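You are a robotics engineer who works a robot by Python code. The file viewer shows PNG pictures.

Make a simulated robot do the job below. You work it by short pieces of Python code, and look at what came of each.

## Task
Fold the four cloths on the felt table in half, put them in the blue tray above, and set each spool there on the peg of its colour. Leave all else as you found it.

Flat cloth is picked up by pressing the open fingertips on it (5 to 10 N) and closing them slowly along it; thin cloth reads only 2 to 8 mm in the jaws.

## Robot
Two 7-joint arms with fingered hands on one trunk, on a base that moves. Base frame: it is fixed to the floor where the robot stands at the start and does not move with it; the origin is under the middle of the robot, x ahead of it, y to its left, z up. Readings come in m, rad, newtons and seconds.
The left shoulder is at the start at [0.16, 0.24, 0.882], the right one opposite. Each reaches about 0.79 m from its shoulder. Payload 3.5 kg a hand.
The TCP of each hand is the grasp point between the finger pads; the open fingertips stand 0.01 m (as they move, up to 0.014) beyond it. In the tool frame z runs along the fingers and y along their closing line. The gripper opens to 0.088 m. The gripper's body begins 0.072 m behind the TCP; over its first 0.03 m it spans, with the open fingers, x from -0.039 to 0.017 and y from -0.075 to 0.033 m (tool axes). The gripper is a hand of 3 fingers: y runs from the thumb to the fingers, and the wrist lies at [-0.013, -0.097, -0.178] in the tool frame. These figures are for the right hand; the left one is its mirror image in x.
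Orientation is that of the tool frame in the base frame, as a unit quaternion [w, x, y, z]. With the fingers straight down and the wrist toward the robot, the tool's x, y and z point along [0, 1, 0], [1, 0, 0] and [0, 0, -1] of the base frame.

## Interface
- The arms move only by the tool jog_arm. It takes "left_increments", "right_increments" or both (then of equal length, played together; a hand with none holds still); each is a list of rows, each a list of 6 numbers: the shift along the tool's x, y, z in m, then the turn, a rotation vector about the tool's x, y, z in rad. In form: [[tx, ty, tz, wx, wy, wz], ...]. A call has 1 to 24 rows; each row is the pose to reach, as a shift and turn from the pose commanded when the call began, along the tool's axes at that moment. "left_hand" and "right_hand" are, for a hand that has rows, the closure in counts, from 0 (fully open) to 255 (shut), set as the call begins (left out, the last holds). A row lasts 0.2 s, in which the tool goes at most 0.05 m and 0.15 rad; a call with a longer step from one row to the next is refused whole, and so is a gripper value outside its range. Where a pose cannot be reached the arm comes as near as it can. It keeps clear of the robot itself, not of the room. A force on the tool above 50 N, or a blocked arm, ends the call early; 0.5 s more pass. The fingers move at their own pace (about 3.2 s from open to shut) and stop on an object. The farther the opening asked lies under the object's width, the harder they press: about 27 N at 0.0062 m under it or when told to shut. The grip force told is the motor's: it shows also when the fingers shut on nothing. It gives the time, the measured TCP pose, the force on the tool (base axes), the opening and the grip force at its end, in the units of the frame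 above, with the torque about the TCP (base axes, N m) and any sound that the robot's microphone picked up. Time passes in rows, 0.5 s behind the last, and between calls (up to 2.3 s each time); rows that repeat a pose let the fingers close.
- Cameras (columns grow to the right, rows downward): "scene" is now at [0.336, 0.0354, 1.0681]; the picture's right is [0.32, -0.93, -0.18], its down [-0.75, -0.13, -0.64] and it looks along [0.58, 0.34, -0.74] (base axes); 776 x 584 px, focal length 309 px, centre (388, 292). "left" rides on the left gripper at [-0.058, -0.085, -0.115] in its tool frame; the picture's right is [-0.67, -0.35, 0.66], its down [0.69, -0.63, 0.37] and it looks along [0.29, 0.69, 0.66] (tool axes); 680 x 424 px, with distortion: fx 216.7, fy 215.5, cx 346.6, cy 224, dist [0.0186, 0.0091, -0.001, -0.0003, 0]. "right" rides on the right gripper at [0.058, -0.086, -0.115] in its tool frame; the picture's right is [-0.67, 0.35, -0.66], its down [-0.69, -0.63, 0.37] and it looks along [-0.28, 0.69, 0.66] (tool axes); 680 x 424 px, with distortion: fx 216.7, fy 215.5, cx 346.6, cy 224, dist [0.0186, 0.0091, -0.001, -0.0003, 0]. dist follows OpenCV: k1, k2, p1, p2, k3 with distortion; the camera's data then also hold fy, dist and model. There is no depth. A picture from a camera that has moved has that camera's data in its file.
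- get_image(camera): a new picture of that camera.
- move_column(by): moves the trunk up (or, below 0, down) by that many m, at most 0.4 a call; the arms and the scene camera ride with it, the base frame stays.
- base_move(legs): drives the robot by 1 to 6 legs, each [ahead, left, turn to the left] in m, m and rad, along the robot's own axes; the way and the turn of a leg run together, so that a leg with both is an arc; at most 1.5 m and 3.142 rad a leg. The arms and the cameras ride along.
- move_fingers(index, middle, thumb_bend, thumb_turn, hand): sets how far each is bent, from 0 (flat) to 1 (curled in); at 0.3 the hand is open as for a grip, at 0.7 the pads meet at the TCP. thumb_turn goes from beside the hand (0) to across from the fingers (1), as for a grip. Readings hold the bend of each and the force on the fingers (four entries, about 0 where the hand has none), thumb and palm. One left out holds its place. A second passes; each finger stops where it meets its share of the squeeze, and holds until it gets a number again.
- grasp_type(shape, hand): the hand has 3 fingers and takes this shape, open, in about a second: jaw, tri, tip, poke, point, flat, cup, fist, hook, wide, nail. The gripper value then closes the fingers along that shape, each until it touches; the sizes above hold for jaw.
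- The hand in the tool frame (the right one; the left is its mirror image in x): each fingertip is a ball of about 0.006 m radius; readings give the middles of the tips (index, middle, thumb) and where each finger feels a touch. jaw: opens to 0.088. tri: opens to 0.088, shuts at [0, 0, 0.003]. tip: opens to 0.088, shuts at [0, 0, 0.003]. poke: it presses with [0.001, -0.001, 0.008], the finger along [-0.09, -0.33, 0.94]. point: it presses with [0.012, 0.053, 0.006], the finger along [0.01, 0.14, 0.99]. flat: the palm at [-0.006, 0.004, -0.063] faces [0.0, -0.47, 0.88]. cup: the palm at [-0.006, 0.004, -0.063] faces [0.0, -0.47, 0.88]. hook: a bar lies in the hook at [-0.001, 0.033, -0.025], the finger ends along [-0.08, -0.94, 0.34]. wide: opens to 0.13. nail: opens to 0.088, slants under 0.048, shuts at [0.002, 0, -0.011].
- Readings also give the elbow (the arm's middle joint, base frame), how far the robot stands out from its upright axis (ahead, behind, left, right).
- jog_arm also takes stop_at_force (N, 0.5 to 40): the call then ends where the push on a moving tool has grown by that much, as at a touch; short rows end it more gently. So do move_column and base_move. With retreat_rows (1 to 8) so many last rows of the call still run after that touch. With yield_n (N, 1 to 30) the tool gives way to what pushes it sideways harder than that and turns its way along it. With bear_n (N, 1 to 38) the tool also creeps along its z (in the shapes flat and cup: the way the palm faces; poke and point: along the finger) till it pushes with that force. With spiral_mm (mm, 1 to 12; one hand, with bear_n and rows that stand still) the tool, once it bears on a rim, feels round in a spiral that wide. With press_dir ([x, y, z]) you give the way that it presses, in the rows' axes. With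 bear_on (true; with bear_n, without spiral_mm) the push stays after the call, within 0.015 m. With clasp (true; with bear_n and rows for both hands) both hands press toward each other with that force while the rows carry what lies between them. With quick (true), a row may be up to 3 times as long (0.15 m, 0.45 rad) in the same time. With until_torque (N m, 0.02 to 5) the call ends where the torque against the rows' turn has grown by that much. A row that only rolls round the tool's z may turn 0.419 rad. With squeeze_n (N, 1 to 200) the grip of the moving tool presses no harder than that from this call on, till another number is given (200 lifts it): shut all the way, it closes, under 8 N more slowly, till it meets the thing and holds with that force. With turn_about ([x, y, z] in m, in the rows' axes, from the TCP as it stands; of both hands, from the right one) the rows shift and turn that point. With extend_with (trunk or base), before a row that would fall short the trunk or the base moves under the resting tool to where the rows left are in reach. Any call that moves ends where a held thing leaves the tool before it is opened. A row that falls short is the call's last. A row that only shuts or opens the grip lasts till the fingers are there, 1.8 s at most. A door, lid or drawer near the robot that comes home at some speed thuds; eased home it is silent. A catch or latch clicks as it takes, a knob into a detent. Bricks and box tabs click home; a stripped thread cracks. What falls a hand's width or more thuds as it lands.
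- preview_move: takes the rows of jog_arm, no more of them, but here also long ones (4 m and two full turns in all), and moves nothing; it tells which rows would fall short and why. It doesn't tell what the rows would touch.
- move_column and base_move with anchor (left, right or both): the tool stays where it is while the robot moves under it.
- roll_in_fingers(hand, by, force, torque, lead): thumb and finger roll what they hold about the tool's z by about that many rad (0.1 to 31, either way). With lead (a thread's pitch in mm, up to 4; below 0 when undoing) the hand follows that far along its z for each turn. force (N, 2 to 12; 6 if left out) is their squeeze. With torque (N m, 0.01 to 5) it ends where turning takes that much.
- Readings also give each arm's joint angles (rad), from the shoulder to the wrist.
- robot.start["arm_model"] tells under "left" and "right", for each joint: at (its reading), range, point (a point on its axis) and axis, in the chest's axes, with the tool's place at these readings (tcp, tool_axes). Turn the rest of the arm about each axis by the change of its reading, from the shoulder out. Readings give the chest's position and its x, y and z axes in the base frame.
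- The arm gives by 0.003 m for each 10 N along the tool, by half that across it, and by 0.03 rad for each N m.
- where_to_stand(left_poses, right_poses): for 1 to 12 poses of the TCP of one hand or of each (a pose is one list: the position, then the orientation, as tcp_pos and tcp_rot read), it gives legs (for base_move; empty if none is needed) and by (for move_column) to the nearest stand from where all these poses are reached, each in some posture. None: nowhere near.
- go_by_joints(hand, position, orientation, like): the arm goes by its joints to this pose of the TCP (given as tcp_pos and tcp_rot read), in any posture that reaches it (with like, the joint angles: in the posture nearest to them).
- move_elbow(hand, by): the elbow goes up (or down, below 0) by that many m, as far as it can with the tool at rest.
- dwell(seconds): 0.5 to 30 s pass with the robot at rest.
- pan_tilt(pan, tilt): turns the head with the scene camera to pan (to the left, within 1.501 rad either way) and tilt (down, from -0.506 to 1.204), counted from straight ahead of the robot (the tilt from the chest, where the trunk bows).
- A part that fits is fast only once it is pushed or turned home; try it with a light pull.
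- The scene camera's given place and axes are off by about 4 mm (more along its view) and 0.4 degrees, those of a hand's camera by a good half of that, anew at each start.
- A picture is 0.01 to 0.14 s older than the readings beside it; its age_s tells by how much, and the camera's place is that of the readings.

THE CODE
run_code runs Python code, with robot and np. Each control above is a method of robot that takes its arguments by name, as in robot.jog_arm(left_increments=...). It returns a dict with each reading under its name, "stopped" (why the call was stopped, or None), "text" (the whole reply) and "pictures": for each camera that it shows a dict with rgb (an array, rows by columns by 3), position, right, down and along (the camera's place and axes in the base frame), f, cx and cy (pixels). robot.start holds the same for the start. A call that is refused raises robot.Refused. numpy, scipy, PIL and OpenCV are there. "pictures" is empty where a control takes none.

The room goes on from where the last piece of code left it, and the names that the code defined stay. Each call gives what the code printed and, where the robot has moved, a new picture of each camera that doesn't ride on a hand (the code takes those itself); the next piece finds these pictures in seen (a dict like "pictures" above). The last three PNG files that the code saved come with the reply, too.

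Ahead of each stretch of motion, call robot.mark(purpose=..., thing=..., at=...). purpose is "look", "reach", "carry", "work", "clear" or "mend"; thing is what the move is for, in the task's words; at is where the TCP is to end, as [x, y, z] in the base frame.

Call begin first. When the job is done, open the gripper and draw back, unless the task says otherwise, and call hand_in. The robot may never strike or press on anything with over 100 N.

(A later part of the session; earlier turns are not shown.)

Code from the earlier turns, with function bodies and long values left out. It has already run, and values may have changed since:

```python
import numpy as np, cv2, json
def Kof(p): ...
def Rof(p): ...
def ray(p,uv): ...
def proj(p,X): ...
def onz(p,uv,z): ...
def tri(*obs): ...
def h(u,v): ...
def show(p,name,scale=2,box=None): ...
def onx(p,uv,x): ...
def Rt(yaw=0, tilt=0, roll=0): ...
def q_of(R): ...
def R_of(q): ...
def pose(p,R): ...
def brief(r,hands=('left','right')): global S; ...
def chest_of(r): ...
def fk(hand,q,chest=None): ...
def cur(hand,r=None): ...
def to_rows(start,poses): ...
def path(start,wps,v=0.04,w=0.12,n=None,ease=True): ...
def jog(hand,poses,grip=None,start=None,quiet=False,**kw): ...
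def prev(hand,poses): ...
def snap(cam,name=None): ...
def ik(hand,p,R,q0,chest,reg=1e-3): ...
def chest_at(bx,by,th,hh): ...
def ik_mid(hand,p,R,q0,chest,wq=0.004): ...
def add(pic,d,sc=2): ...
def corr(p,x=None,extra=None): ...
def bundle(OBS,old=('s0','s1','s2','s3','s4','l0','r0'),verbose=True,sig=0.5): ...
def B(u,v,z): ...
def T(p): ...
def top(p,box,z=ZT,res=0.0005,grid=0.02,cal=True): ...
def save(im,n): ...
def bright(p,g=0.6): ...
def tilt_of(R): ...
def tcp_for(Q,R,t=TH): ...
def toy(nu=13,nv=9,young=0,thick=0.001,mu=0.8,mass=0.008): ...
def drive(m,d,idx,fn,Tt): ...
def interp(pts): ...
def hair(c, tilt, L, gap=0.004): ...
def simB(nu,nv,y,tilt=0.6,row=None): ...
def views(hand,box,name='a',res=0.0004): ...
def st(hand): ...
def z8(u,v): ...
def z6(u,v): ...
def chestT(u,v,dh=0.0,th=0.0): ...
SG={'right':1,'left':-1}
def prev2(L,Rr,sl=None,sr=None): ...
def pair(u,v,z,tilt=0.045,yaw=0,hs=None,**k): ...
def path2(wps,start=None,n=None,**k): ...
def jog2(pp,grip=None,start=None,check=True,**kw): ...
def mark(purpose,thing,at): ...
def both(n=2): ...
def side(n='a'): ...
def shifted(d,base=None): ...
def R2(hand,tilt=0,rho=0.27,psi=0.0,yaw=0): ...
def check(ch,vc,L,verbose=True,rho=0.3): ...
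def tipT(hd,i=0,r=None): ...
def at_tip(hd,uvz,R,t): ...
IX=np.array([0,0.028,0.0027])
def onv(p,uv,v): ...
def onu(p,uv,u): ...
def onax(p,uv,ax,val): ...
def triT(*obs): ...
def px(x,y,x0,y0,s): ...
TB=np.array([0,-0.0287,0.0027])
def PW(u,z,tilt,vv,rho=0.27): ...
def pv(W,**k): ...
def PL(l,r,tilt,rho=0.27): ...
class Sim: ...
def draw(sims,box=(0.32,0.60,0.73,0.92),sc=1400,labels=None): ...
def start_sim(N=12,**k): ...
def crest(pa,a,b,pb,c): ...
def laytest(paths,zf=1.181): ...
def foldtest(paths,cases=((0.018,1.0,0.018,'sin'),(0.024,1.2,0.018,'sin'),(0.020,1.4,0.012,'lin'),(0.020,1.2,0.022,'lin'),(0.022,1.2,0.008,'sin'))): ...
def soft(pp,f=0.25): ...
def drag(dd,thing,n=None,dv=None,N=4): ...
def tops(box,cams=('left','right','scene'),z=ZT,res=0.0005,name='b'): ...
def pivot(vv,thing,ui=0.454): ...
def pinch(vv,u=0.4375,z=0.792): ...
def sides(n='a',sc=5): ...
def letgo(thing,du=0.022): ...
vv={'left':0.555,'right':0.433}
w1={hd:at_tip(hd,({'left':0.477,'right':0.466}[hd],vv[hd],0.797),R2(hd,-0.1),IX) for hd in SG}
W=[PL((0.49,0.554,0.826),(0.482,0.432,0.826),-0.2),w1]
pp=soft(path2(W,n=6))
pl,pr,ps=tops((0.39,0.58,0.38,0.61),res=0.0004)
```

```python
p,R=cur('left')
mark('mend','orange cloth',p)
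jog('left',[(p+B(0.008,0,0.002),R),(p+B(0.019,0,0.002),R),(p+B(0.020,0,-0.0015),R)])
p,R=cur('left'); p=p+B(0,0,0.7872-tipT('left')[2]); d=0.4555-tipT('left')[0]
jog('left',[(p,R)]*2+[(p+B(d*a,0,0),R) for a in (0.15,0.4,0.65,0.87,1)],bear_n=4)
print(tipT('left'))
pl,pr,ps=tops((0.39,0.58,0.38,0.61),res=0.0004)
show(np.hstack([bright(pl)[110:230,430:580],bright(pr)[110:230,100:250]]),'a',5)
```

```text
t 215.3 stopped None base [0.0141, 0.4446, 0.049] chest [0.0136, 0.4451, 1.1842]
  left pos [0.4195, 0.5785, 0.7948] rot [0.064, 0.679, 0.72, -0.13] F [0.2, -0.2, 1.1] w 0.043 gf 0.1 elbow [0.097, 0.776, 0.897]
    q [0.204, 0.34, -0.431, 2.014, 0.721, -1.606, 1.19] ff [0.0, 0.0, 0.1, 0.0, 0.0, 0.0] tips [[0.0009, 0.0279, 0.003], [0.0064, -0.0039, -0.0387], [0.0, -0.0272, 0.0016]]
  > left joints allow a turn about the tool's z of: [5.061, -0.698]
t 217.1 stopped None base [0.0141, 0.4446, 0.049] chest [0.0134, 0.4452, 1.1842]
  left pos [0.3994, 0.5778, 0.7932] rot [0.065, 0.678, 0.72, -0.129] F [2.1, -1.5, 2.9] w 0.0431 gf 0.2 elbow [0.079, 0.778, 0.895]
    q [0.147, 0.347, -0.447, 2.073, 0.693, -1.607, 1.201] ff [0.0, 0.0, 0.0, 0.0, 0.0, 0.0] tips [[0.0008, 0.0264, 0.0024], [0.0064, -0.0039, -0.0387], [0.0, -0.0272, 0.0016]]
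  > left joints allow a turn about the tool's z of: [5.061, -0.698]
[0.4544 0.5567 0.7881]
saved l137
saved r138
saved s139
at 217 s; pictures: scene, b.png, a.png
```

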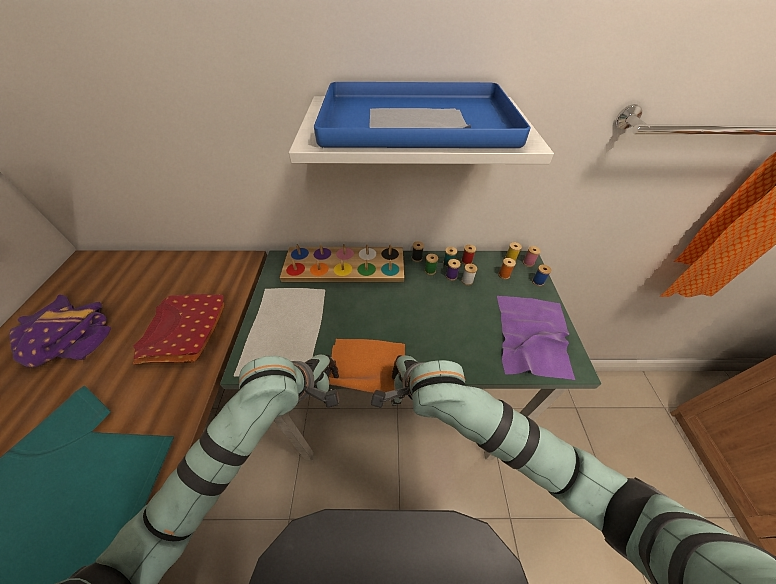

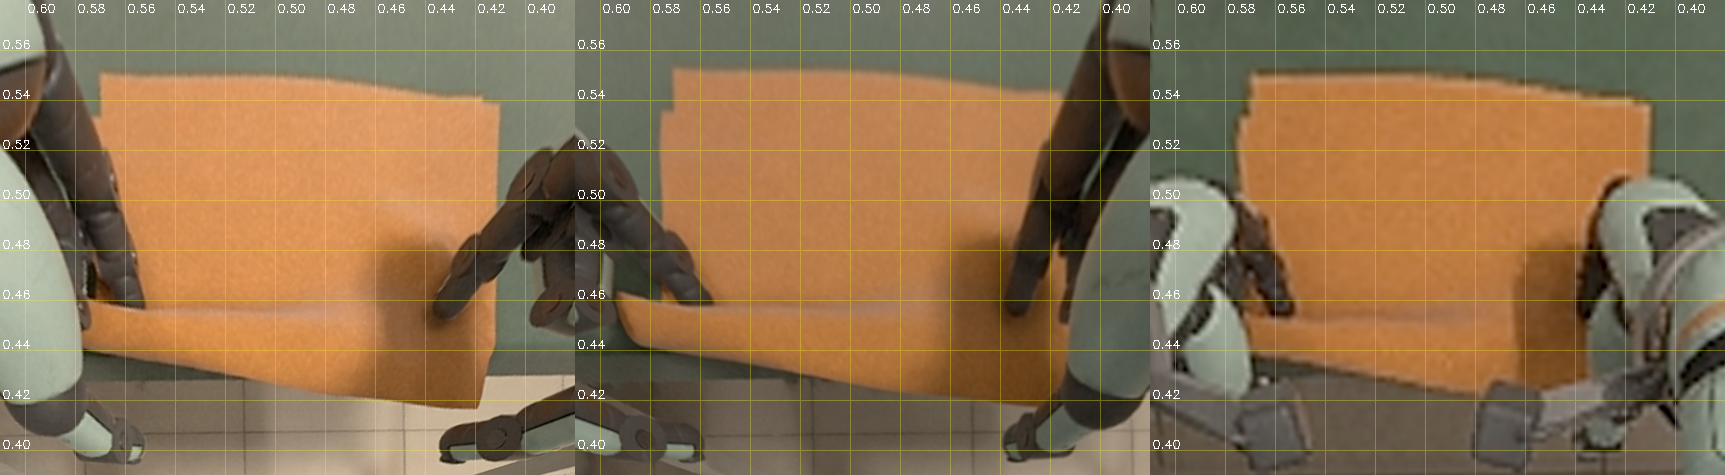

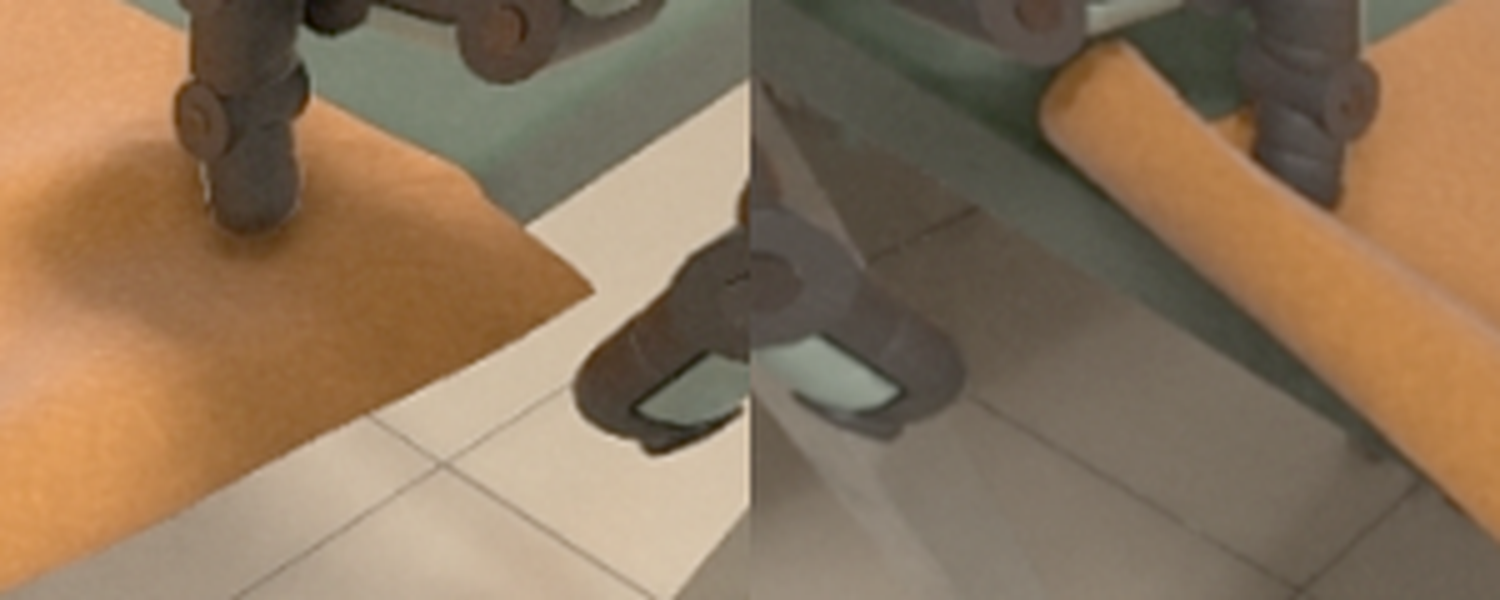

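```python
p,R=cur('left'); p=p+B(0,0,-0.0008)
mark('mend','orange cloth',p+B(0.035,0,0))
jog('left',[(p+B(0.035*a,0,0),R) for a in (0.08,0.22,0.4,0.58,0.76,0.91,1)],bear_n=4)
print(tipT('left'))
pl,pr,ps=tops((0.39,0.59,0.38,0.61),res=0.0004)
show(np.hstack([bright(pl)[110:260,430:620],bright(pr)[90:240,70:260]]),'a',4.5)
```

```text
t 218.9 stopped None base [0.0141, 0.4446, 0.049] chest [0.013, 0.445, 1.1842]
  left pos [0.433, 0.5784, 0.7931] rot [0.066, 0.679, 0.72, -0.13] F [-2.2, -1.7, 5.8] w 0.0434 gf 0.1 elbow [0.108, 0.774, 0.899]
    q [0.239, 0.335, -0.424, 1.963, 0.726, -1.581, 1.171] ff [0.1, 0.1, 0.0, 0.0, 0.0, 0.0] tips [[0.0005, 0.0275, 0.0041], [0.0064, -0.0039, -0.0387], [0.0, -0.0272, 0.0016]]
  > left joints allow a turn about the tool's z of: [4.887, -0.698]
[0.4889 0.5548 0.7864]
saved l140
saved r141
saved s142
at 219 s; pictures: scene, b.png, a.png
```

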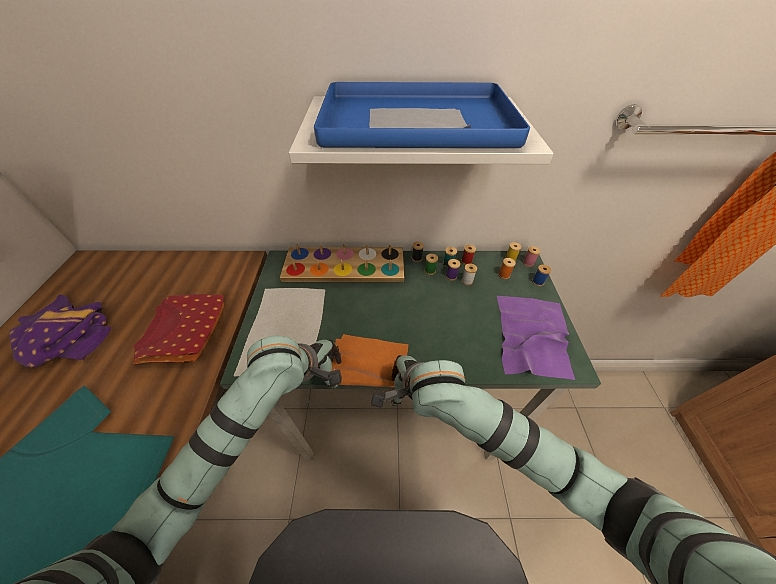

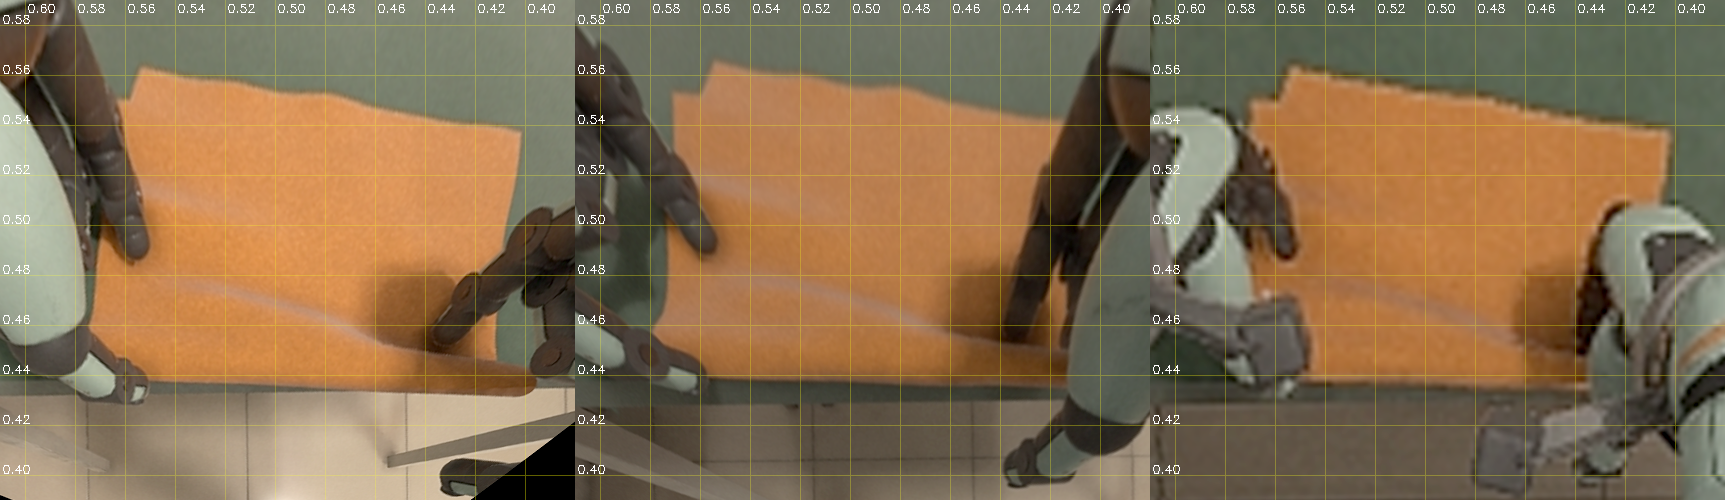

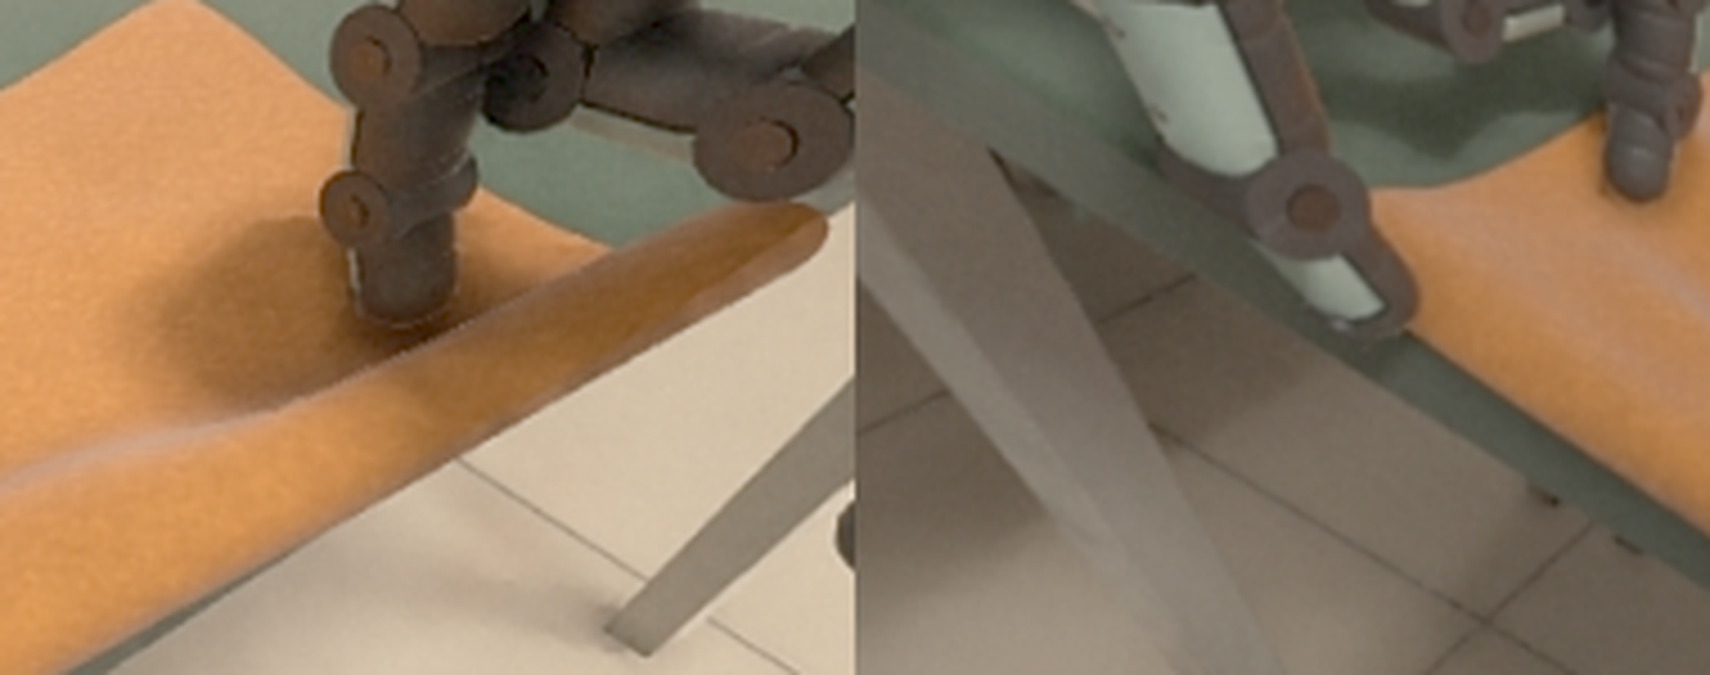

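```python
for a in [(612,247),(800,205),(828,228),(810,258)]: print('R',onax(pl,px(*a,430,110,4.5),1,0.413))
for a in [(1600,110),(1520,160),(1450,187),(1400,188),(1372,190)]: print('L',onax(pr,px(a[0]-855,a[1],70,90,4.5),1,0.574))
show(np.vstack([bright(pl)[130:340,270:640],bright(pr)[100:310,100:470]]),'a',4)
show(bright(ps)[320:400,320:430],'b',10)
```

```text
R [0.4455 0.413  0.7814]
R [0.4318 0.413  0.7979]
R [0.4285 0.413  0.7963]
R [0.428  0.413  0.7918]
L [0.504  0.574  0.7793]
L [0.4831 0.574  0.7773]
L [0.4673 0.574  0.7792]
L [0.4578 0.574  0.7838]
L [0.4529 0.574  0.7859]
at 219 s; pictures: a.png, b.png
```

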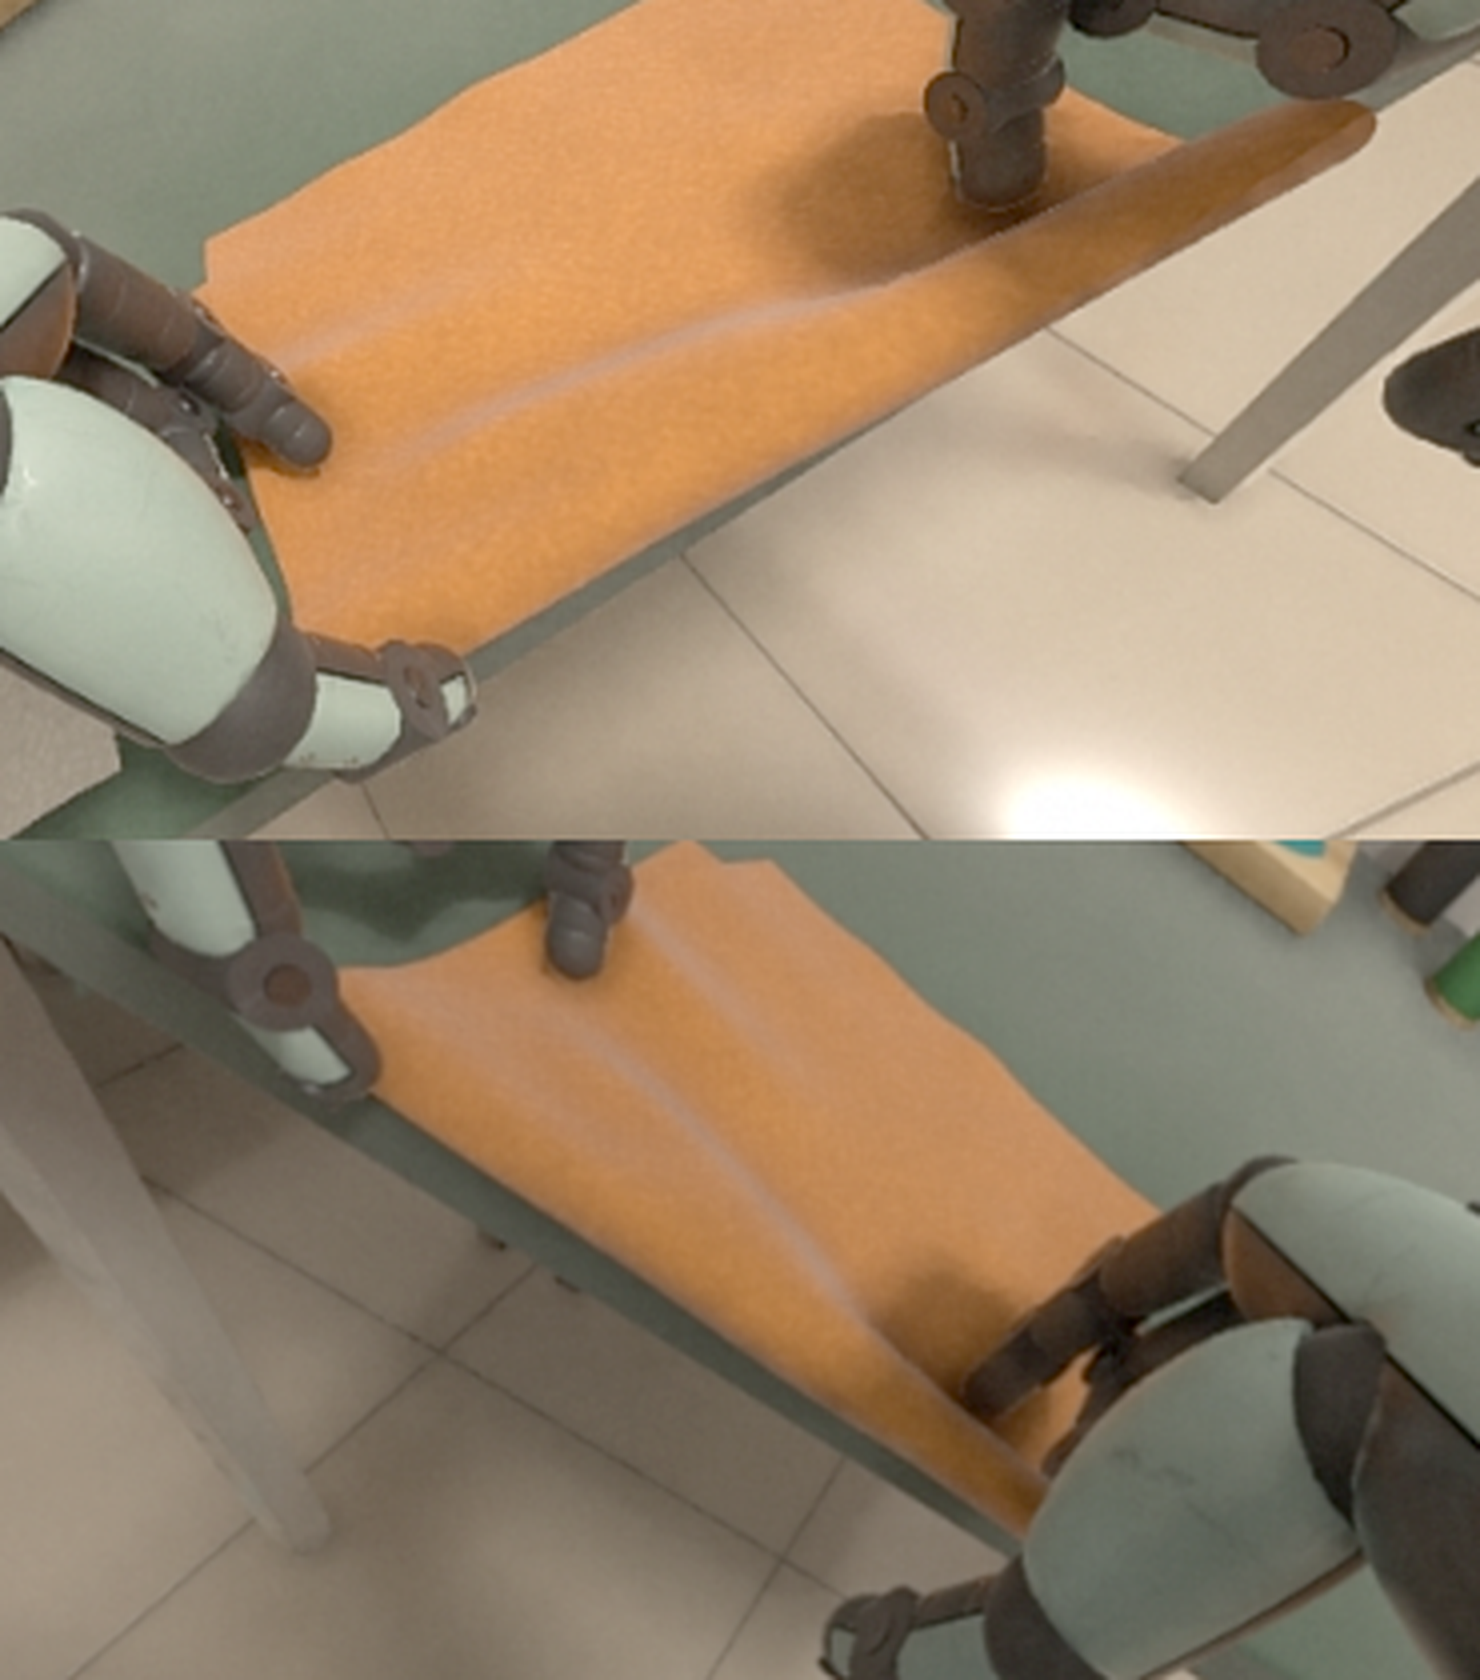

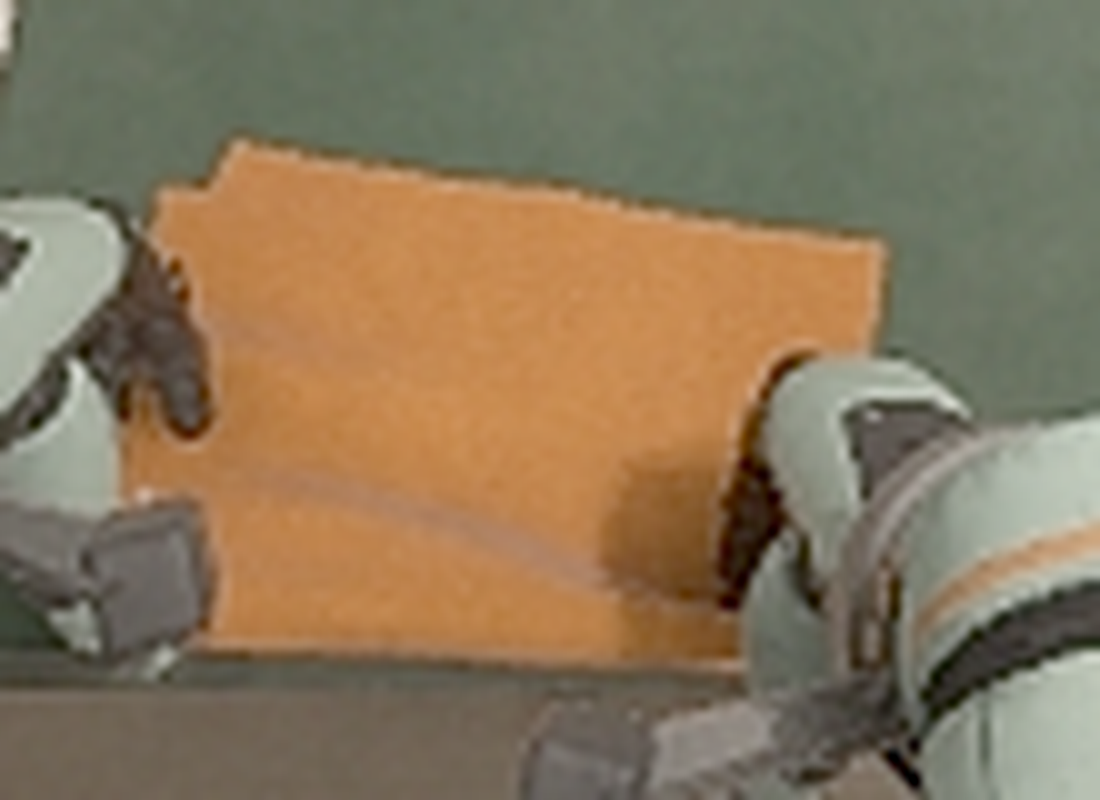

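```python
vr=0.434
WR=[at_tip('right',(0.455,vr,0.7935),R2('right',0.1),IX),at_tip('right',(0.455,vr,0.7955),R2('right',0.55),IX),at_tip('right',(0.456,vr,0.795),R2('right',1.0),IX),at_tip('right',(0.429,vr,0.749),R2('right',1.1),TB)]
pR=path(cur('right'),WR,w=0.11)
RL=R2('left',-0.1);tl=np.array(S['left_fingertips'][0])
WL=[at_tip('left',(0.487,0.555,0.794),RL,tl),at_tip('left',(0.470,0.555,0.7985),RL,tl),at_tip('left',(0.4585,0.555,0.797),RL,tl)]
pL=path(cur('left'),WL,n=6)+[at_tip('left',(0.4585,0.555,z),RL,tl) for z in (0.792,0.789,0.7872,0.7862)]
pL+=[pL[-1]]*(len(pR)-len(pL))
mark('reach','orange cloth',B(0.436,vr,0.795))
r=jog2({'left':pL,'right':pR})
for hd in SG: print(hd,tipT(hd,0),tipT(hd,2))
pl,pr=both()
```

```text
t 221.8 stopped None base [0.0142, 0.4446, 0.049] chest [0.0134, 0.4451, 1.184]
  left pos [0.404, 0.5776, 0.793] rot [0.064, 0.677, 0.723, -0.127] F [-0.1, -1.0, 3.7] w 0.0438 gf 0.1 elbow [0.082, 0.775, 0.894]
    q [0.157, 0.339, -0.443, 2.061, 0.689, -1.613, 1.201] ff [0.0, 0.1, 0.0, 0.0, 0.0, 0.1] tips [[0.0005, 0.0275, 0.0041], [0.0064, -0.0039, -0.0387], [0.0, -0.0272, 0.0016]]
  right pos [0.4168, 0.4555, 0.7747] rot [0.272, 0.531, 0.66, 0.457] F [2.3, 3.9, 0.4] w 0.0435 gf 0.1 elbow [0.145, 0.143, 0.896]
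    q [0.309, 0.337, -1.255, 1.445, -1.292, -1.354, 2.602] ff [0.1, 0.0, 0.1, 0.1, 0.0, 0.0] tips [[0.0004, 0.0277, 0.0035], [-0.0076, -0.0029, -0.0401], [-0.0006, -0.0287, 0.0039]]
  > left joints allow a turn about the tool's z of: [5.061, -0.698]
  > right joints allow a turn about the tool's z of: [0.698, -3.142]
  bend [0.5, 0.93, 0.5, 1.0] T [0.4329 0.5563 0.793 ] Fm None tq [0.19, -0.16, 0.03] tilt/roll/yaw [-0.097 -0.267  0.002]
  bend [0.5, 0.93, 0.51, 1.0] T [0.4395 0.4337 0.7747] Fm None tq [0.2, -0.23, -0.18] tilt/roll/yaw [ 1.101  0.127 -0.01 ]
right [0.4549 0.4349 0.7979] [0.43   0.4343 0.7473]
left [0.4599 0.5557 0.7863] [0.4057 0.5558 0.7941]
saved l143
saved r144
at 222 s; pictures: scene, a.png
```

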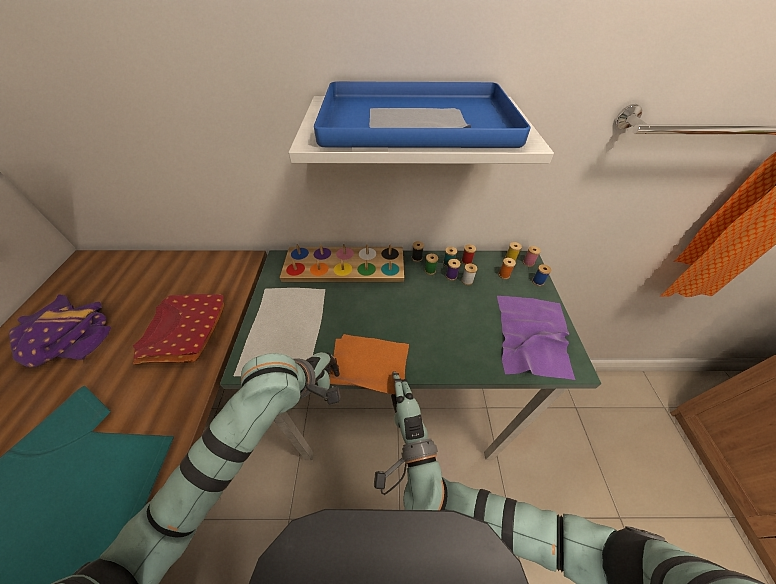

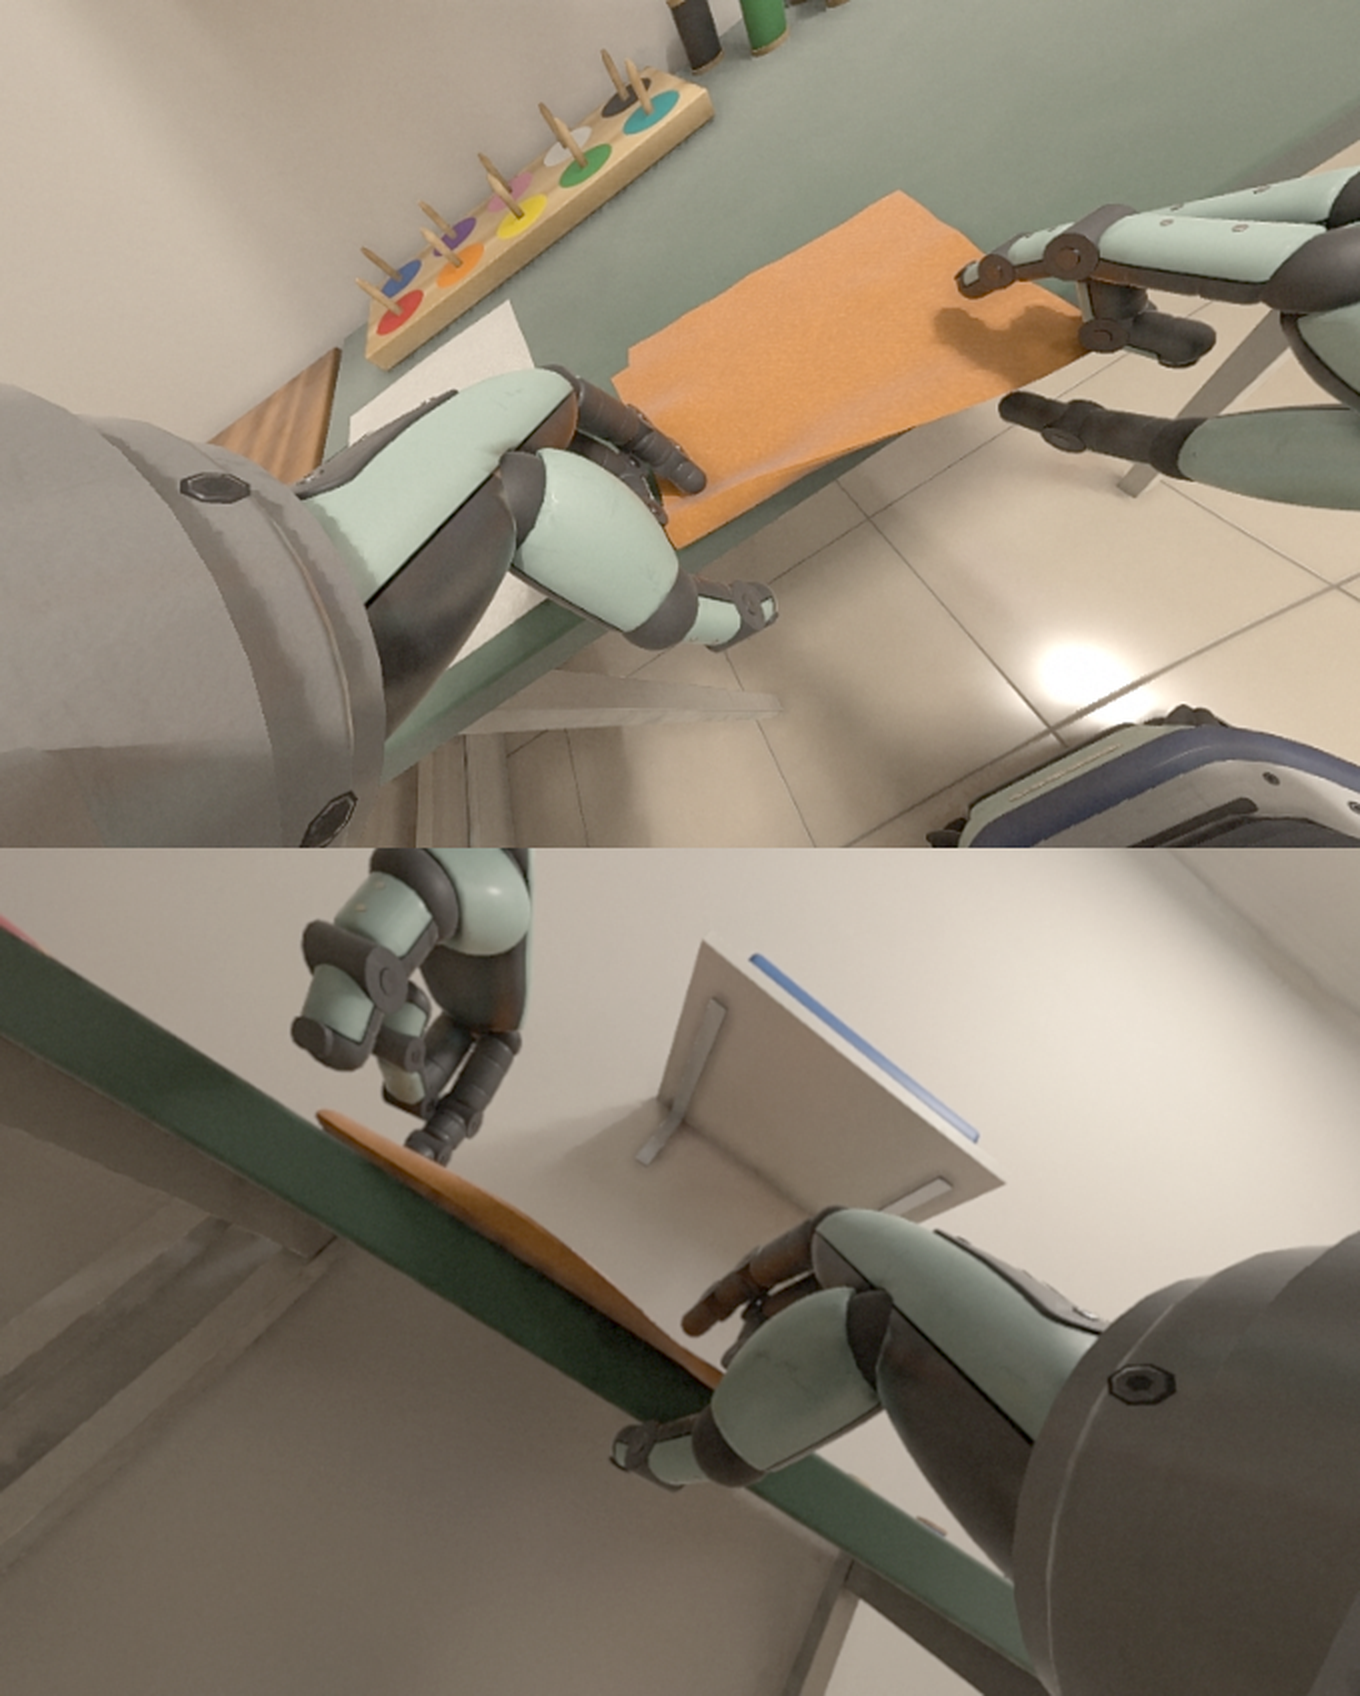

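```python
p0=(B(0.4345,vr,0.7945),R2('right',1.1))
rows=path(cur('right'),[p0],n=3);rows+=[rows[-1]]*10
mark('reach','orange cloth',p0[0])
jog('right',rows,grip=255,squeeze_n=7)
print(tipT('right',0),tipT('right',2))
pl=snap('left');pr=snap('right');ps=snap('scene')
show(np.vstack([bright(pl)[120:330,290:630],bright(pr)[80:290,110:450]]),'a',4)
save(np.hstack([top(p,(0.39,0.59,0.38,0.61),res=0.0004) for p in (pl,ps)]),'b')
```

```text
t 224.9 stopped None base [0.0141, 0.4446, 0.049] chest [0.013, 0.445, 1.1842]
  right pos [0.4126, 0.4554, 0.7948] rot [0.273, 0.531, 0.662, 0.453] F [3.3, 2.9, -0.1] w 0.0 gf 6.6 elbow [0.147, 0.132, 0.899]
    q [0.311, 0.374, -1.262, 1.555, -1.239, -1.351, 2.508] ff [0.0, 0.0, 0.1, 0.0, 0.1, 0.0] tips [[0.001, 0.0074, 0.0041], [-0.007, -0.0024, -0.0452], [-0.0001, -0.0034, 0.0046]]
  > right joints allow a turn about the tool's z of: [0.873, -3.142]
[0.4419 0.4358 0.7997] [0.4377 0.4349 0.7897]
saved l145
saved r146
saved s147
at 225 s; pictures: scene, a.png, b.png
```

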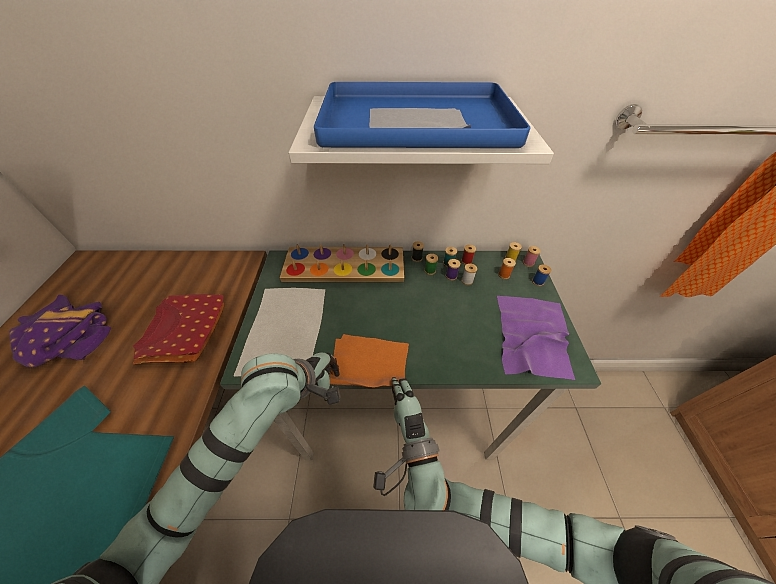

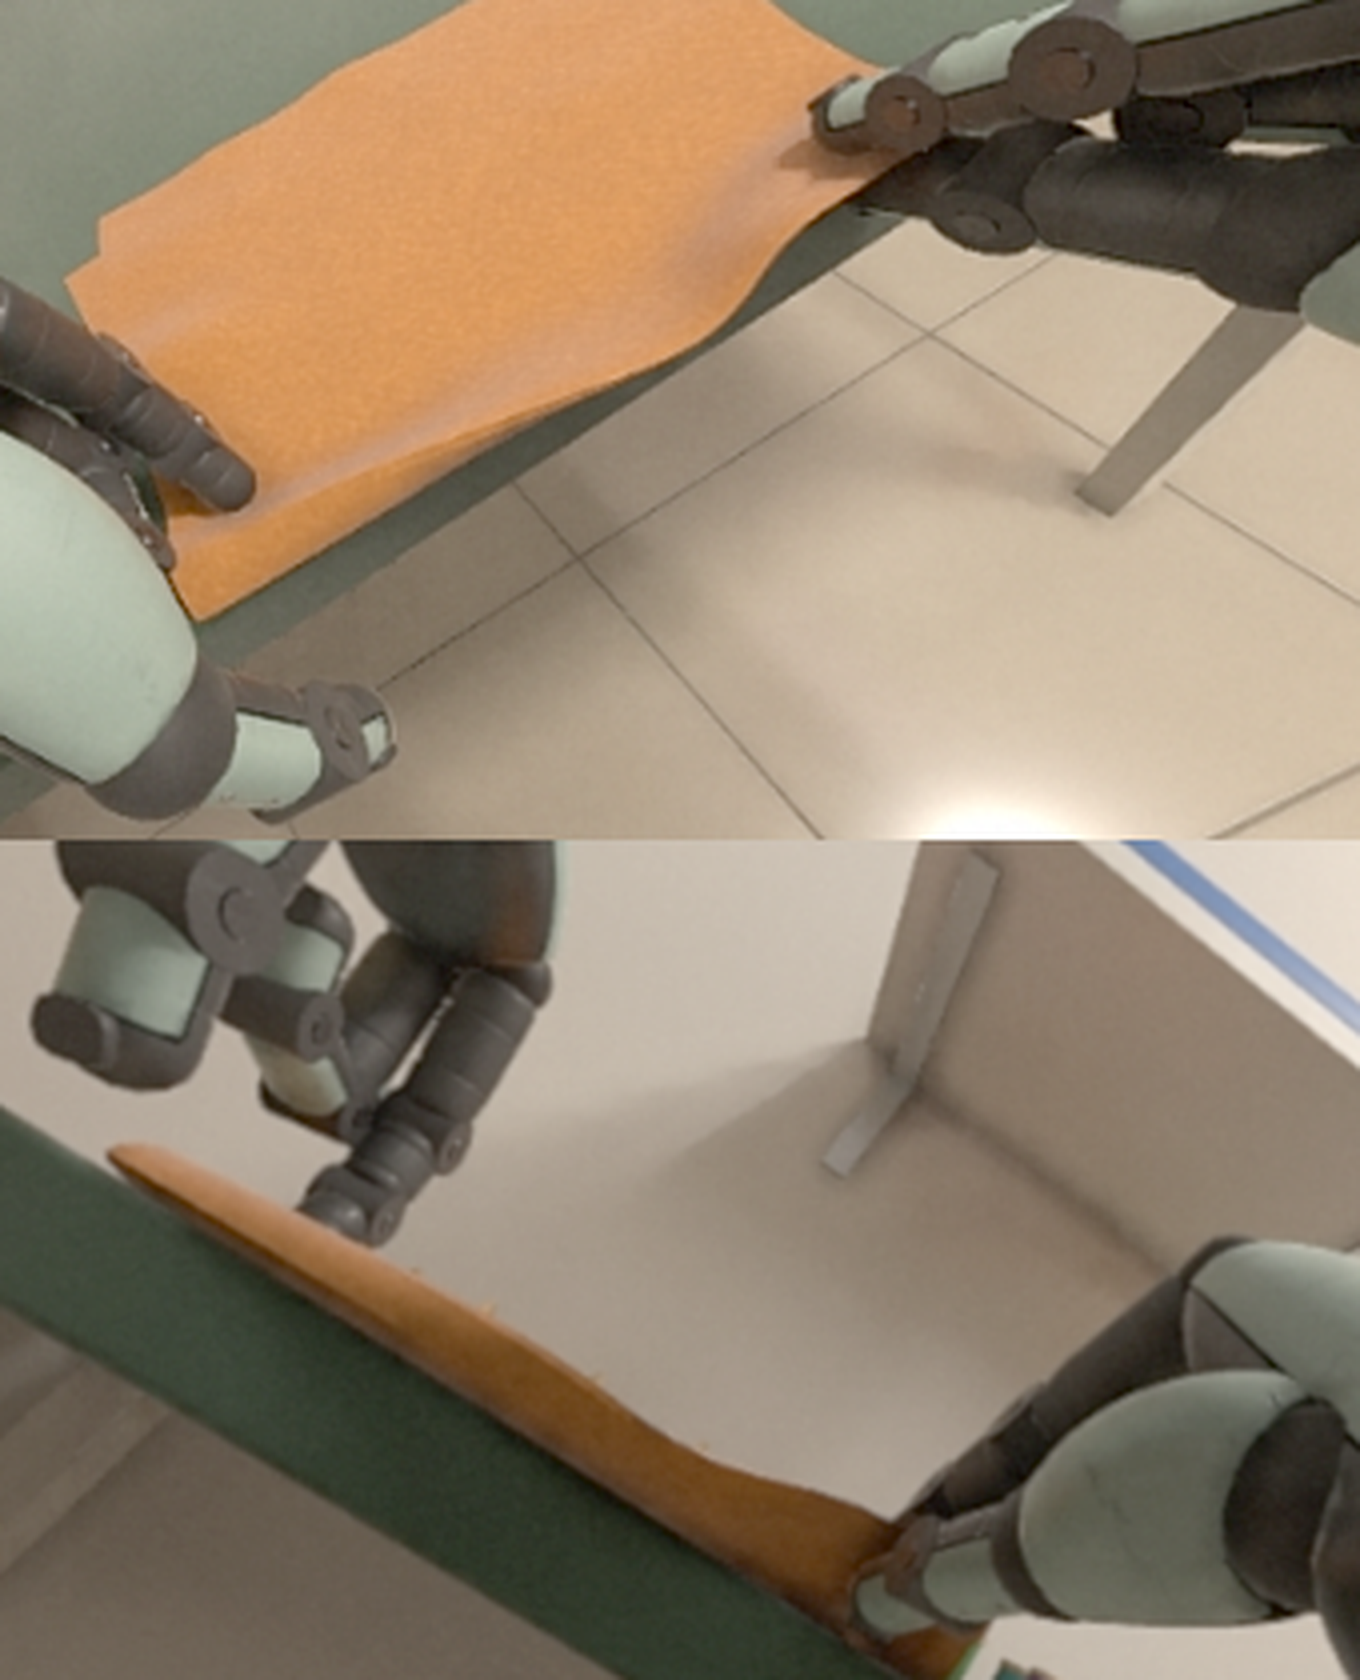

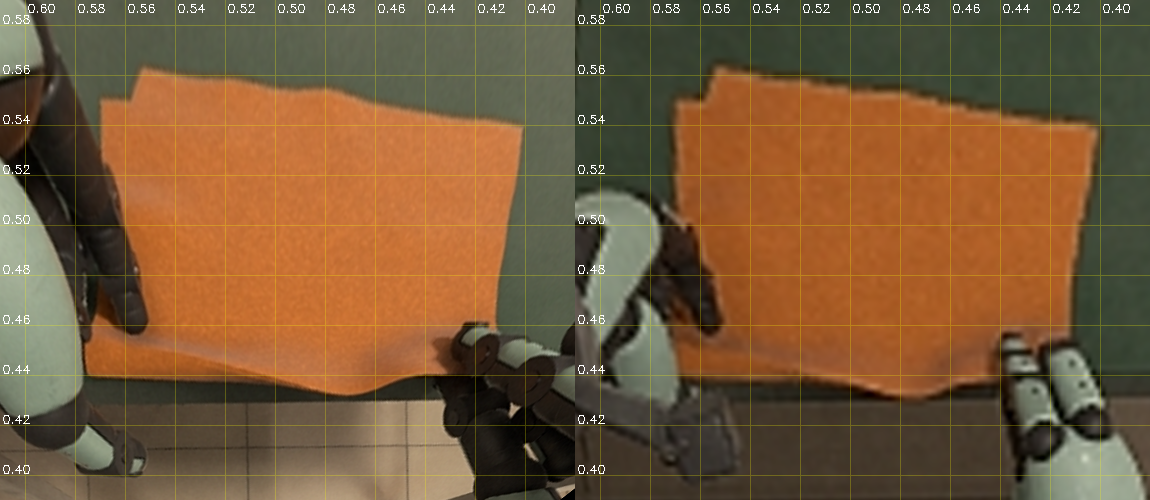

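```python
vl=0.523
WL=[at_tip('left',(0.459,0.552,0.797),R2('left',0.05),IX),at_tip('left',(0.455,0.537,0.799),R2('left',0.55),IX),at_tip('left',(0.456,vl+0.002,0.795),R2('left',1.0),IX),at_tip('left',(0.429,vl,0.749),R2('left',1.1),TB)]
pL=path(cur('left'),WL,w=0.11)
p,R=cur('right')
pR=[(p,R)]+path((p,R),[(B(0.4105,vr-0.032,0.790),R)],n=6)
pR+=[pR[-1]]*(len(pL)-len(pR))
mark('mend','orange cloth',pR[-1][0])
r=jog2({'left':pL,'right':pR})
for hd in SG: print(hd,tipT(hd,0),tipT(hd,2))
pl,pr=both();ps=snap('scene')
save(top(ps,(0.38,0.59,0.35,0.61),res=0.0004),'b')
```

```text
t 229.5 stopped None base [0.0141, 0.4446, 0.049] chest [0.0135, 0.445, 1.1846]
  left pos [0.4116, 0.5452, 0.7729] rot [0.437, 0.634, 0.565, 0.295] F [-2.9, -2.6, 1.1] w 0.0435 gf 0.0 elbow [0.029, 0.774, 0.892]
    q [0.014, 0.367, -0.855, 1.545, -1.806, -0.955, 2.672] ff [0.0, 0.0, 0.0, 0.1, 0.1, 0.0] tips [[-0.0003, 0.0271, 0.0034], [0.0064, -0.0039, -0.0387], [0.0, -0.0272, 0.0016]]
  right pos [0.3892, 0.4227, 0.7901] rot [0.273, 0.531, 0.662, 0.453] F [2.2, 3.0, 0.1] w 0.0 gf 7.1 elbow [0.259, 0.132, 0.956]
    q [0.754, 0.456, -1.906, 1.632, -0.454, -2.133, 2.974] ff [0.1, 0.1, 0.0, 0.1, 0.0, 0.0] tips [[0.001, 0.0074, 0.0041], [-0.0078, -0.0019, -0.0495], [-0.0005, -0.0024, 0.0033]]
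  > left joints allow a turn about the tool's z of: [2.443, -0.873]
  > right joints allow a turn about the tool's z of: [0.0, -3.142]
  bend [0.5, 0.93, 0.5, 1.0] T [0.4389 0.5235 0.7729] Fm None tq [0.2, 0.09, 0.48] tilt/roll/yaw [ 1.093 -0.12  -0.005]
  bend [0.65, 1.0, 0.23, 1.0] T [0.4102 0.4023 0.7901] Fm None tq [0.31, -0.22, -0.19] tilt/roll/yaw [1.097 0.12  0.005]
right [0.4169 0.4044 0.795 ] [0.4121 0.4027 0.7865]
left [0.4541 0.5223 0.7955] [0.4277 0.5231 0.748 ]
saved l148
saved r149
saved s150
at 230 s; pictures: scene, a.png, b.png
```

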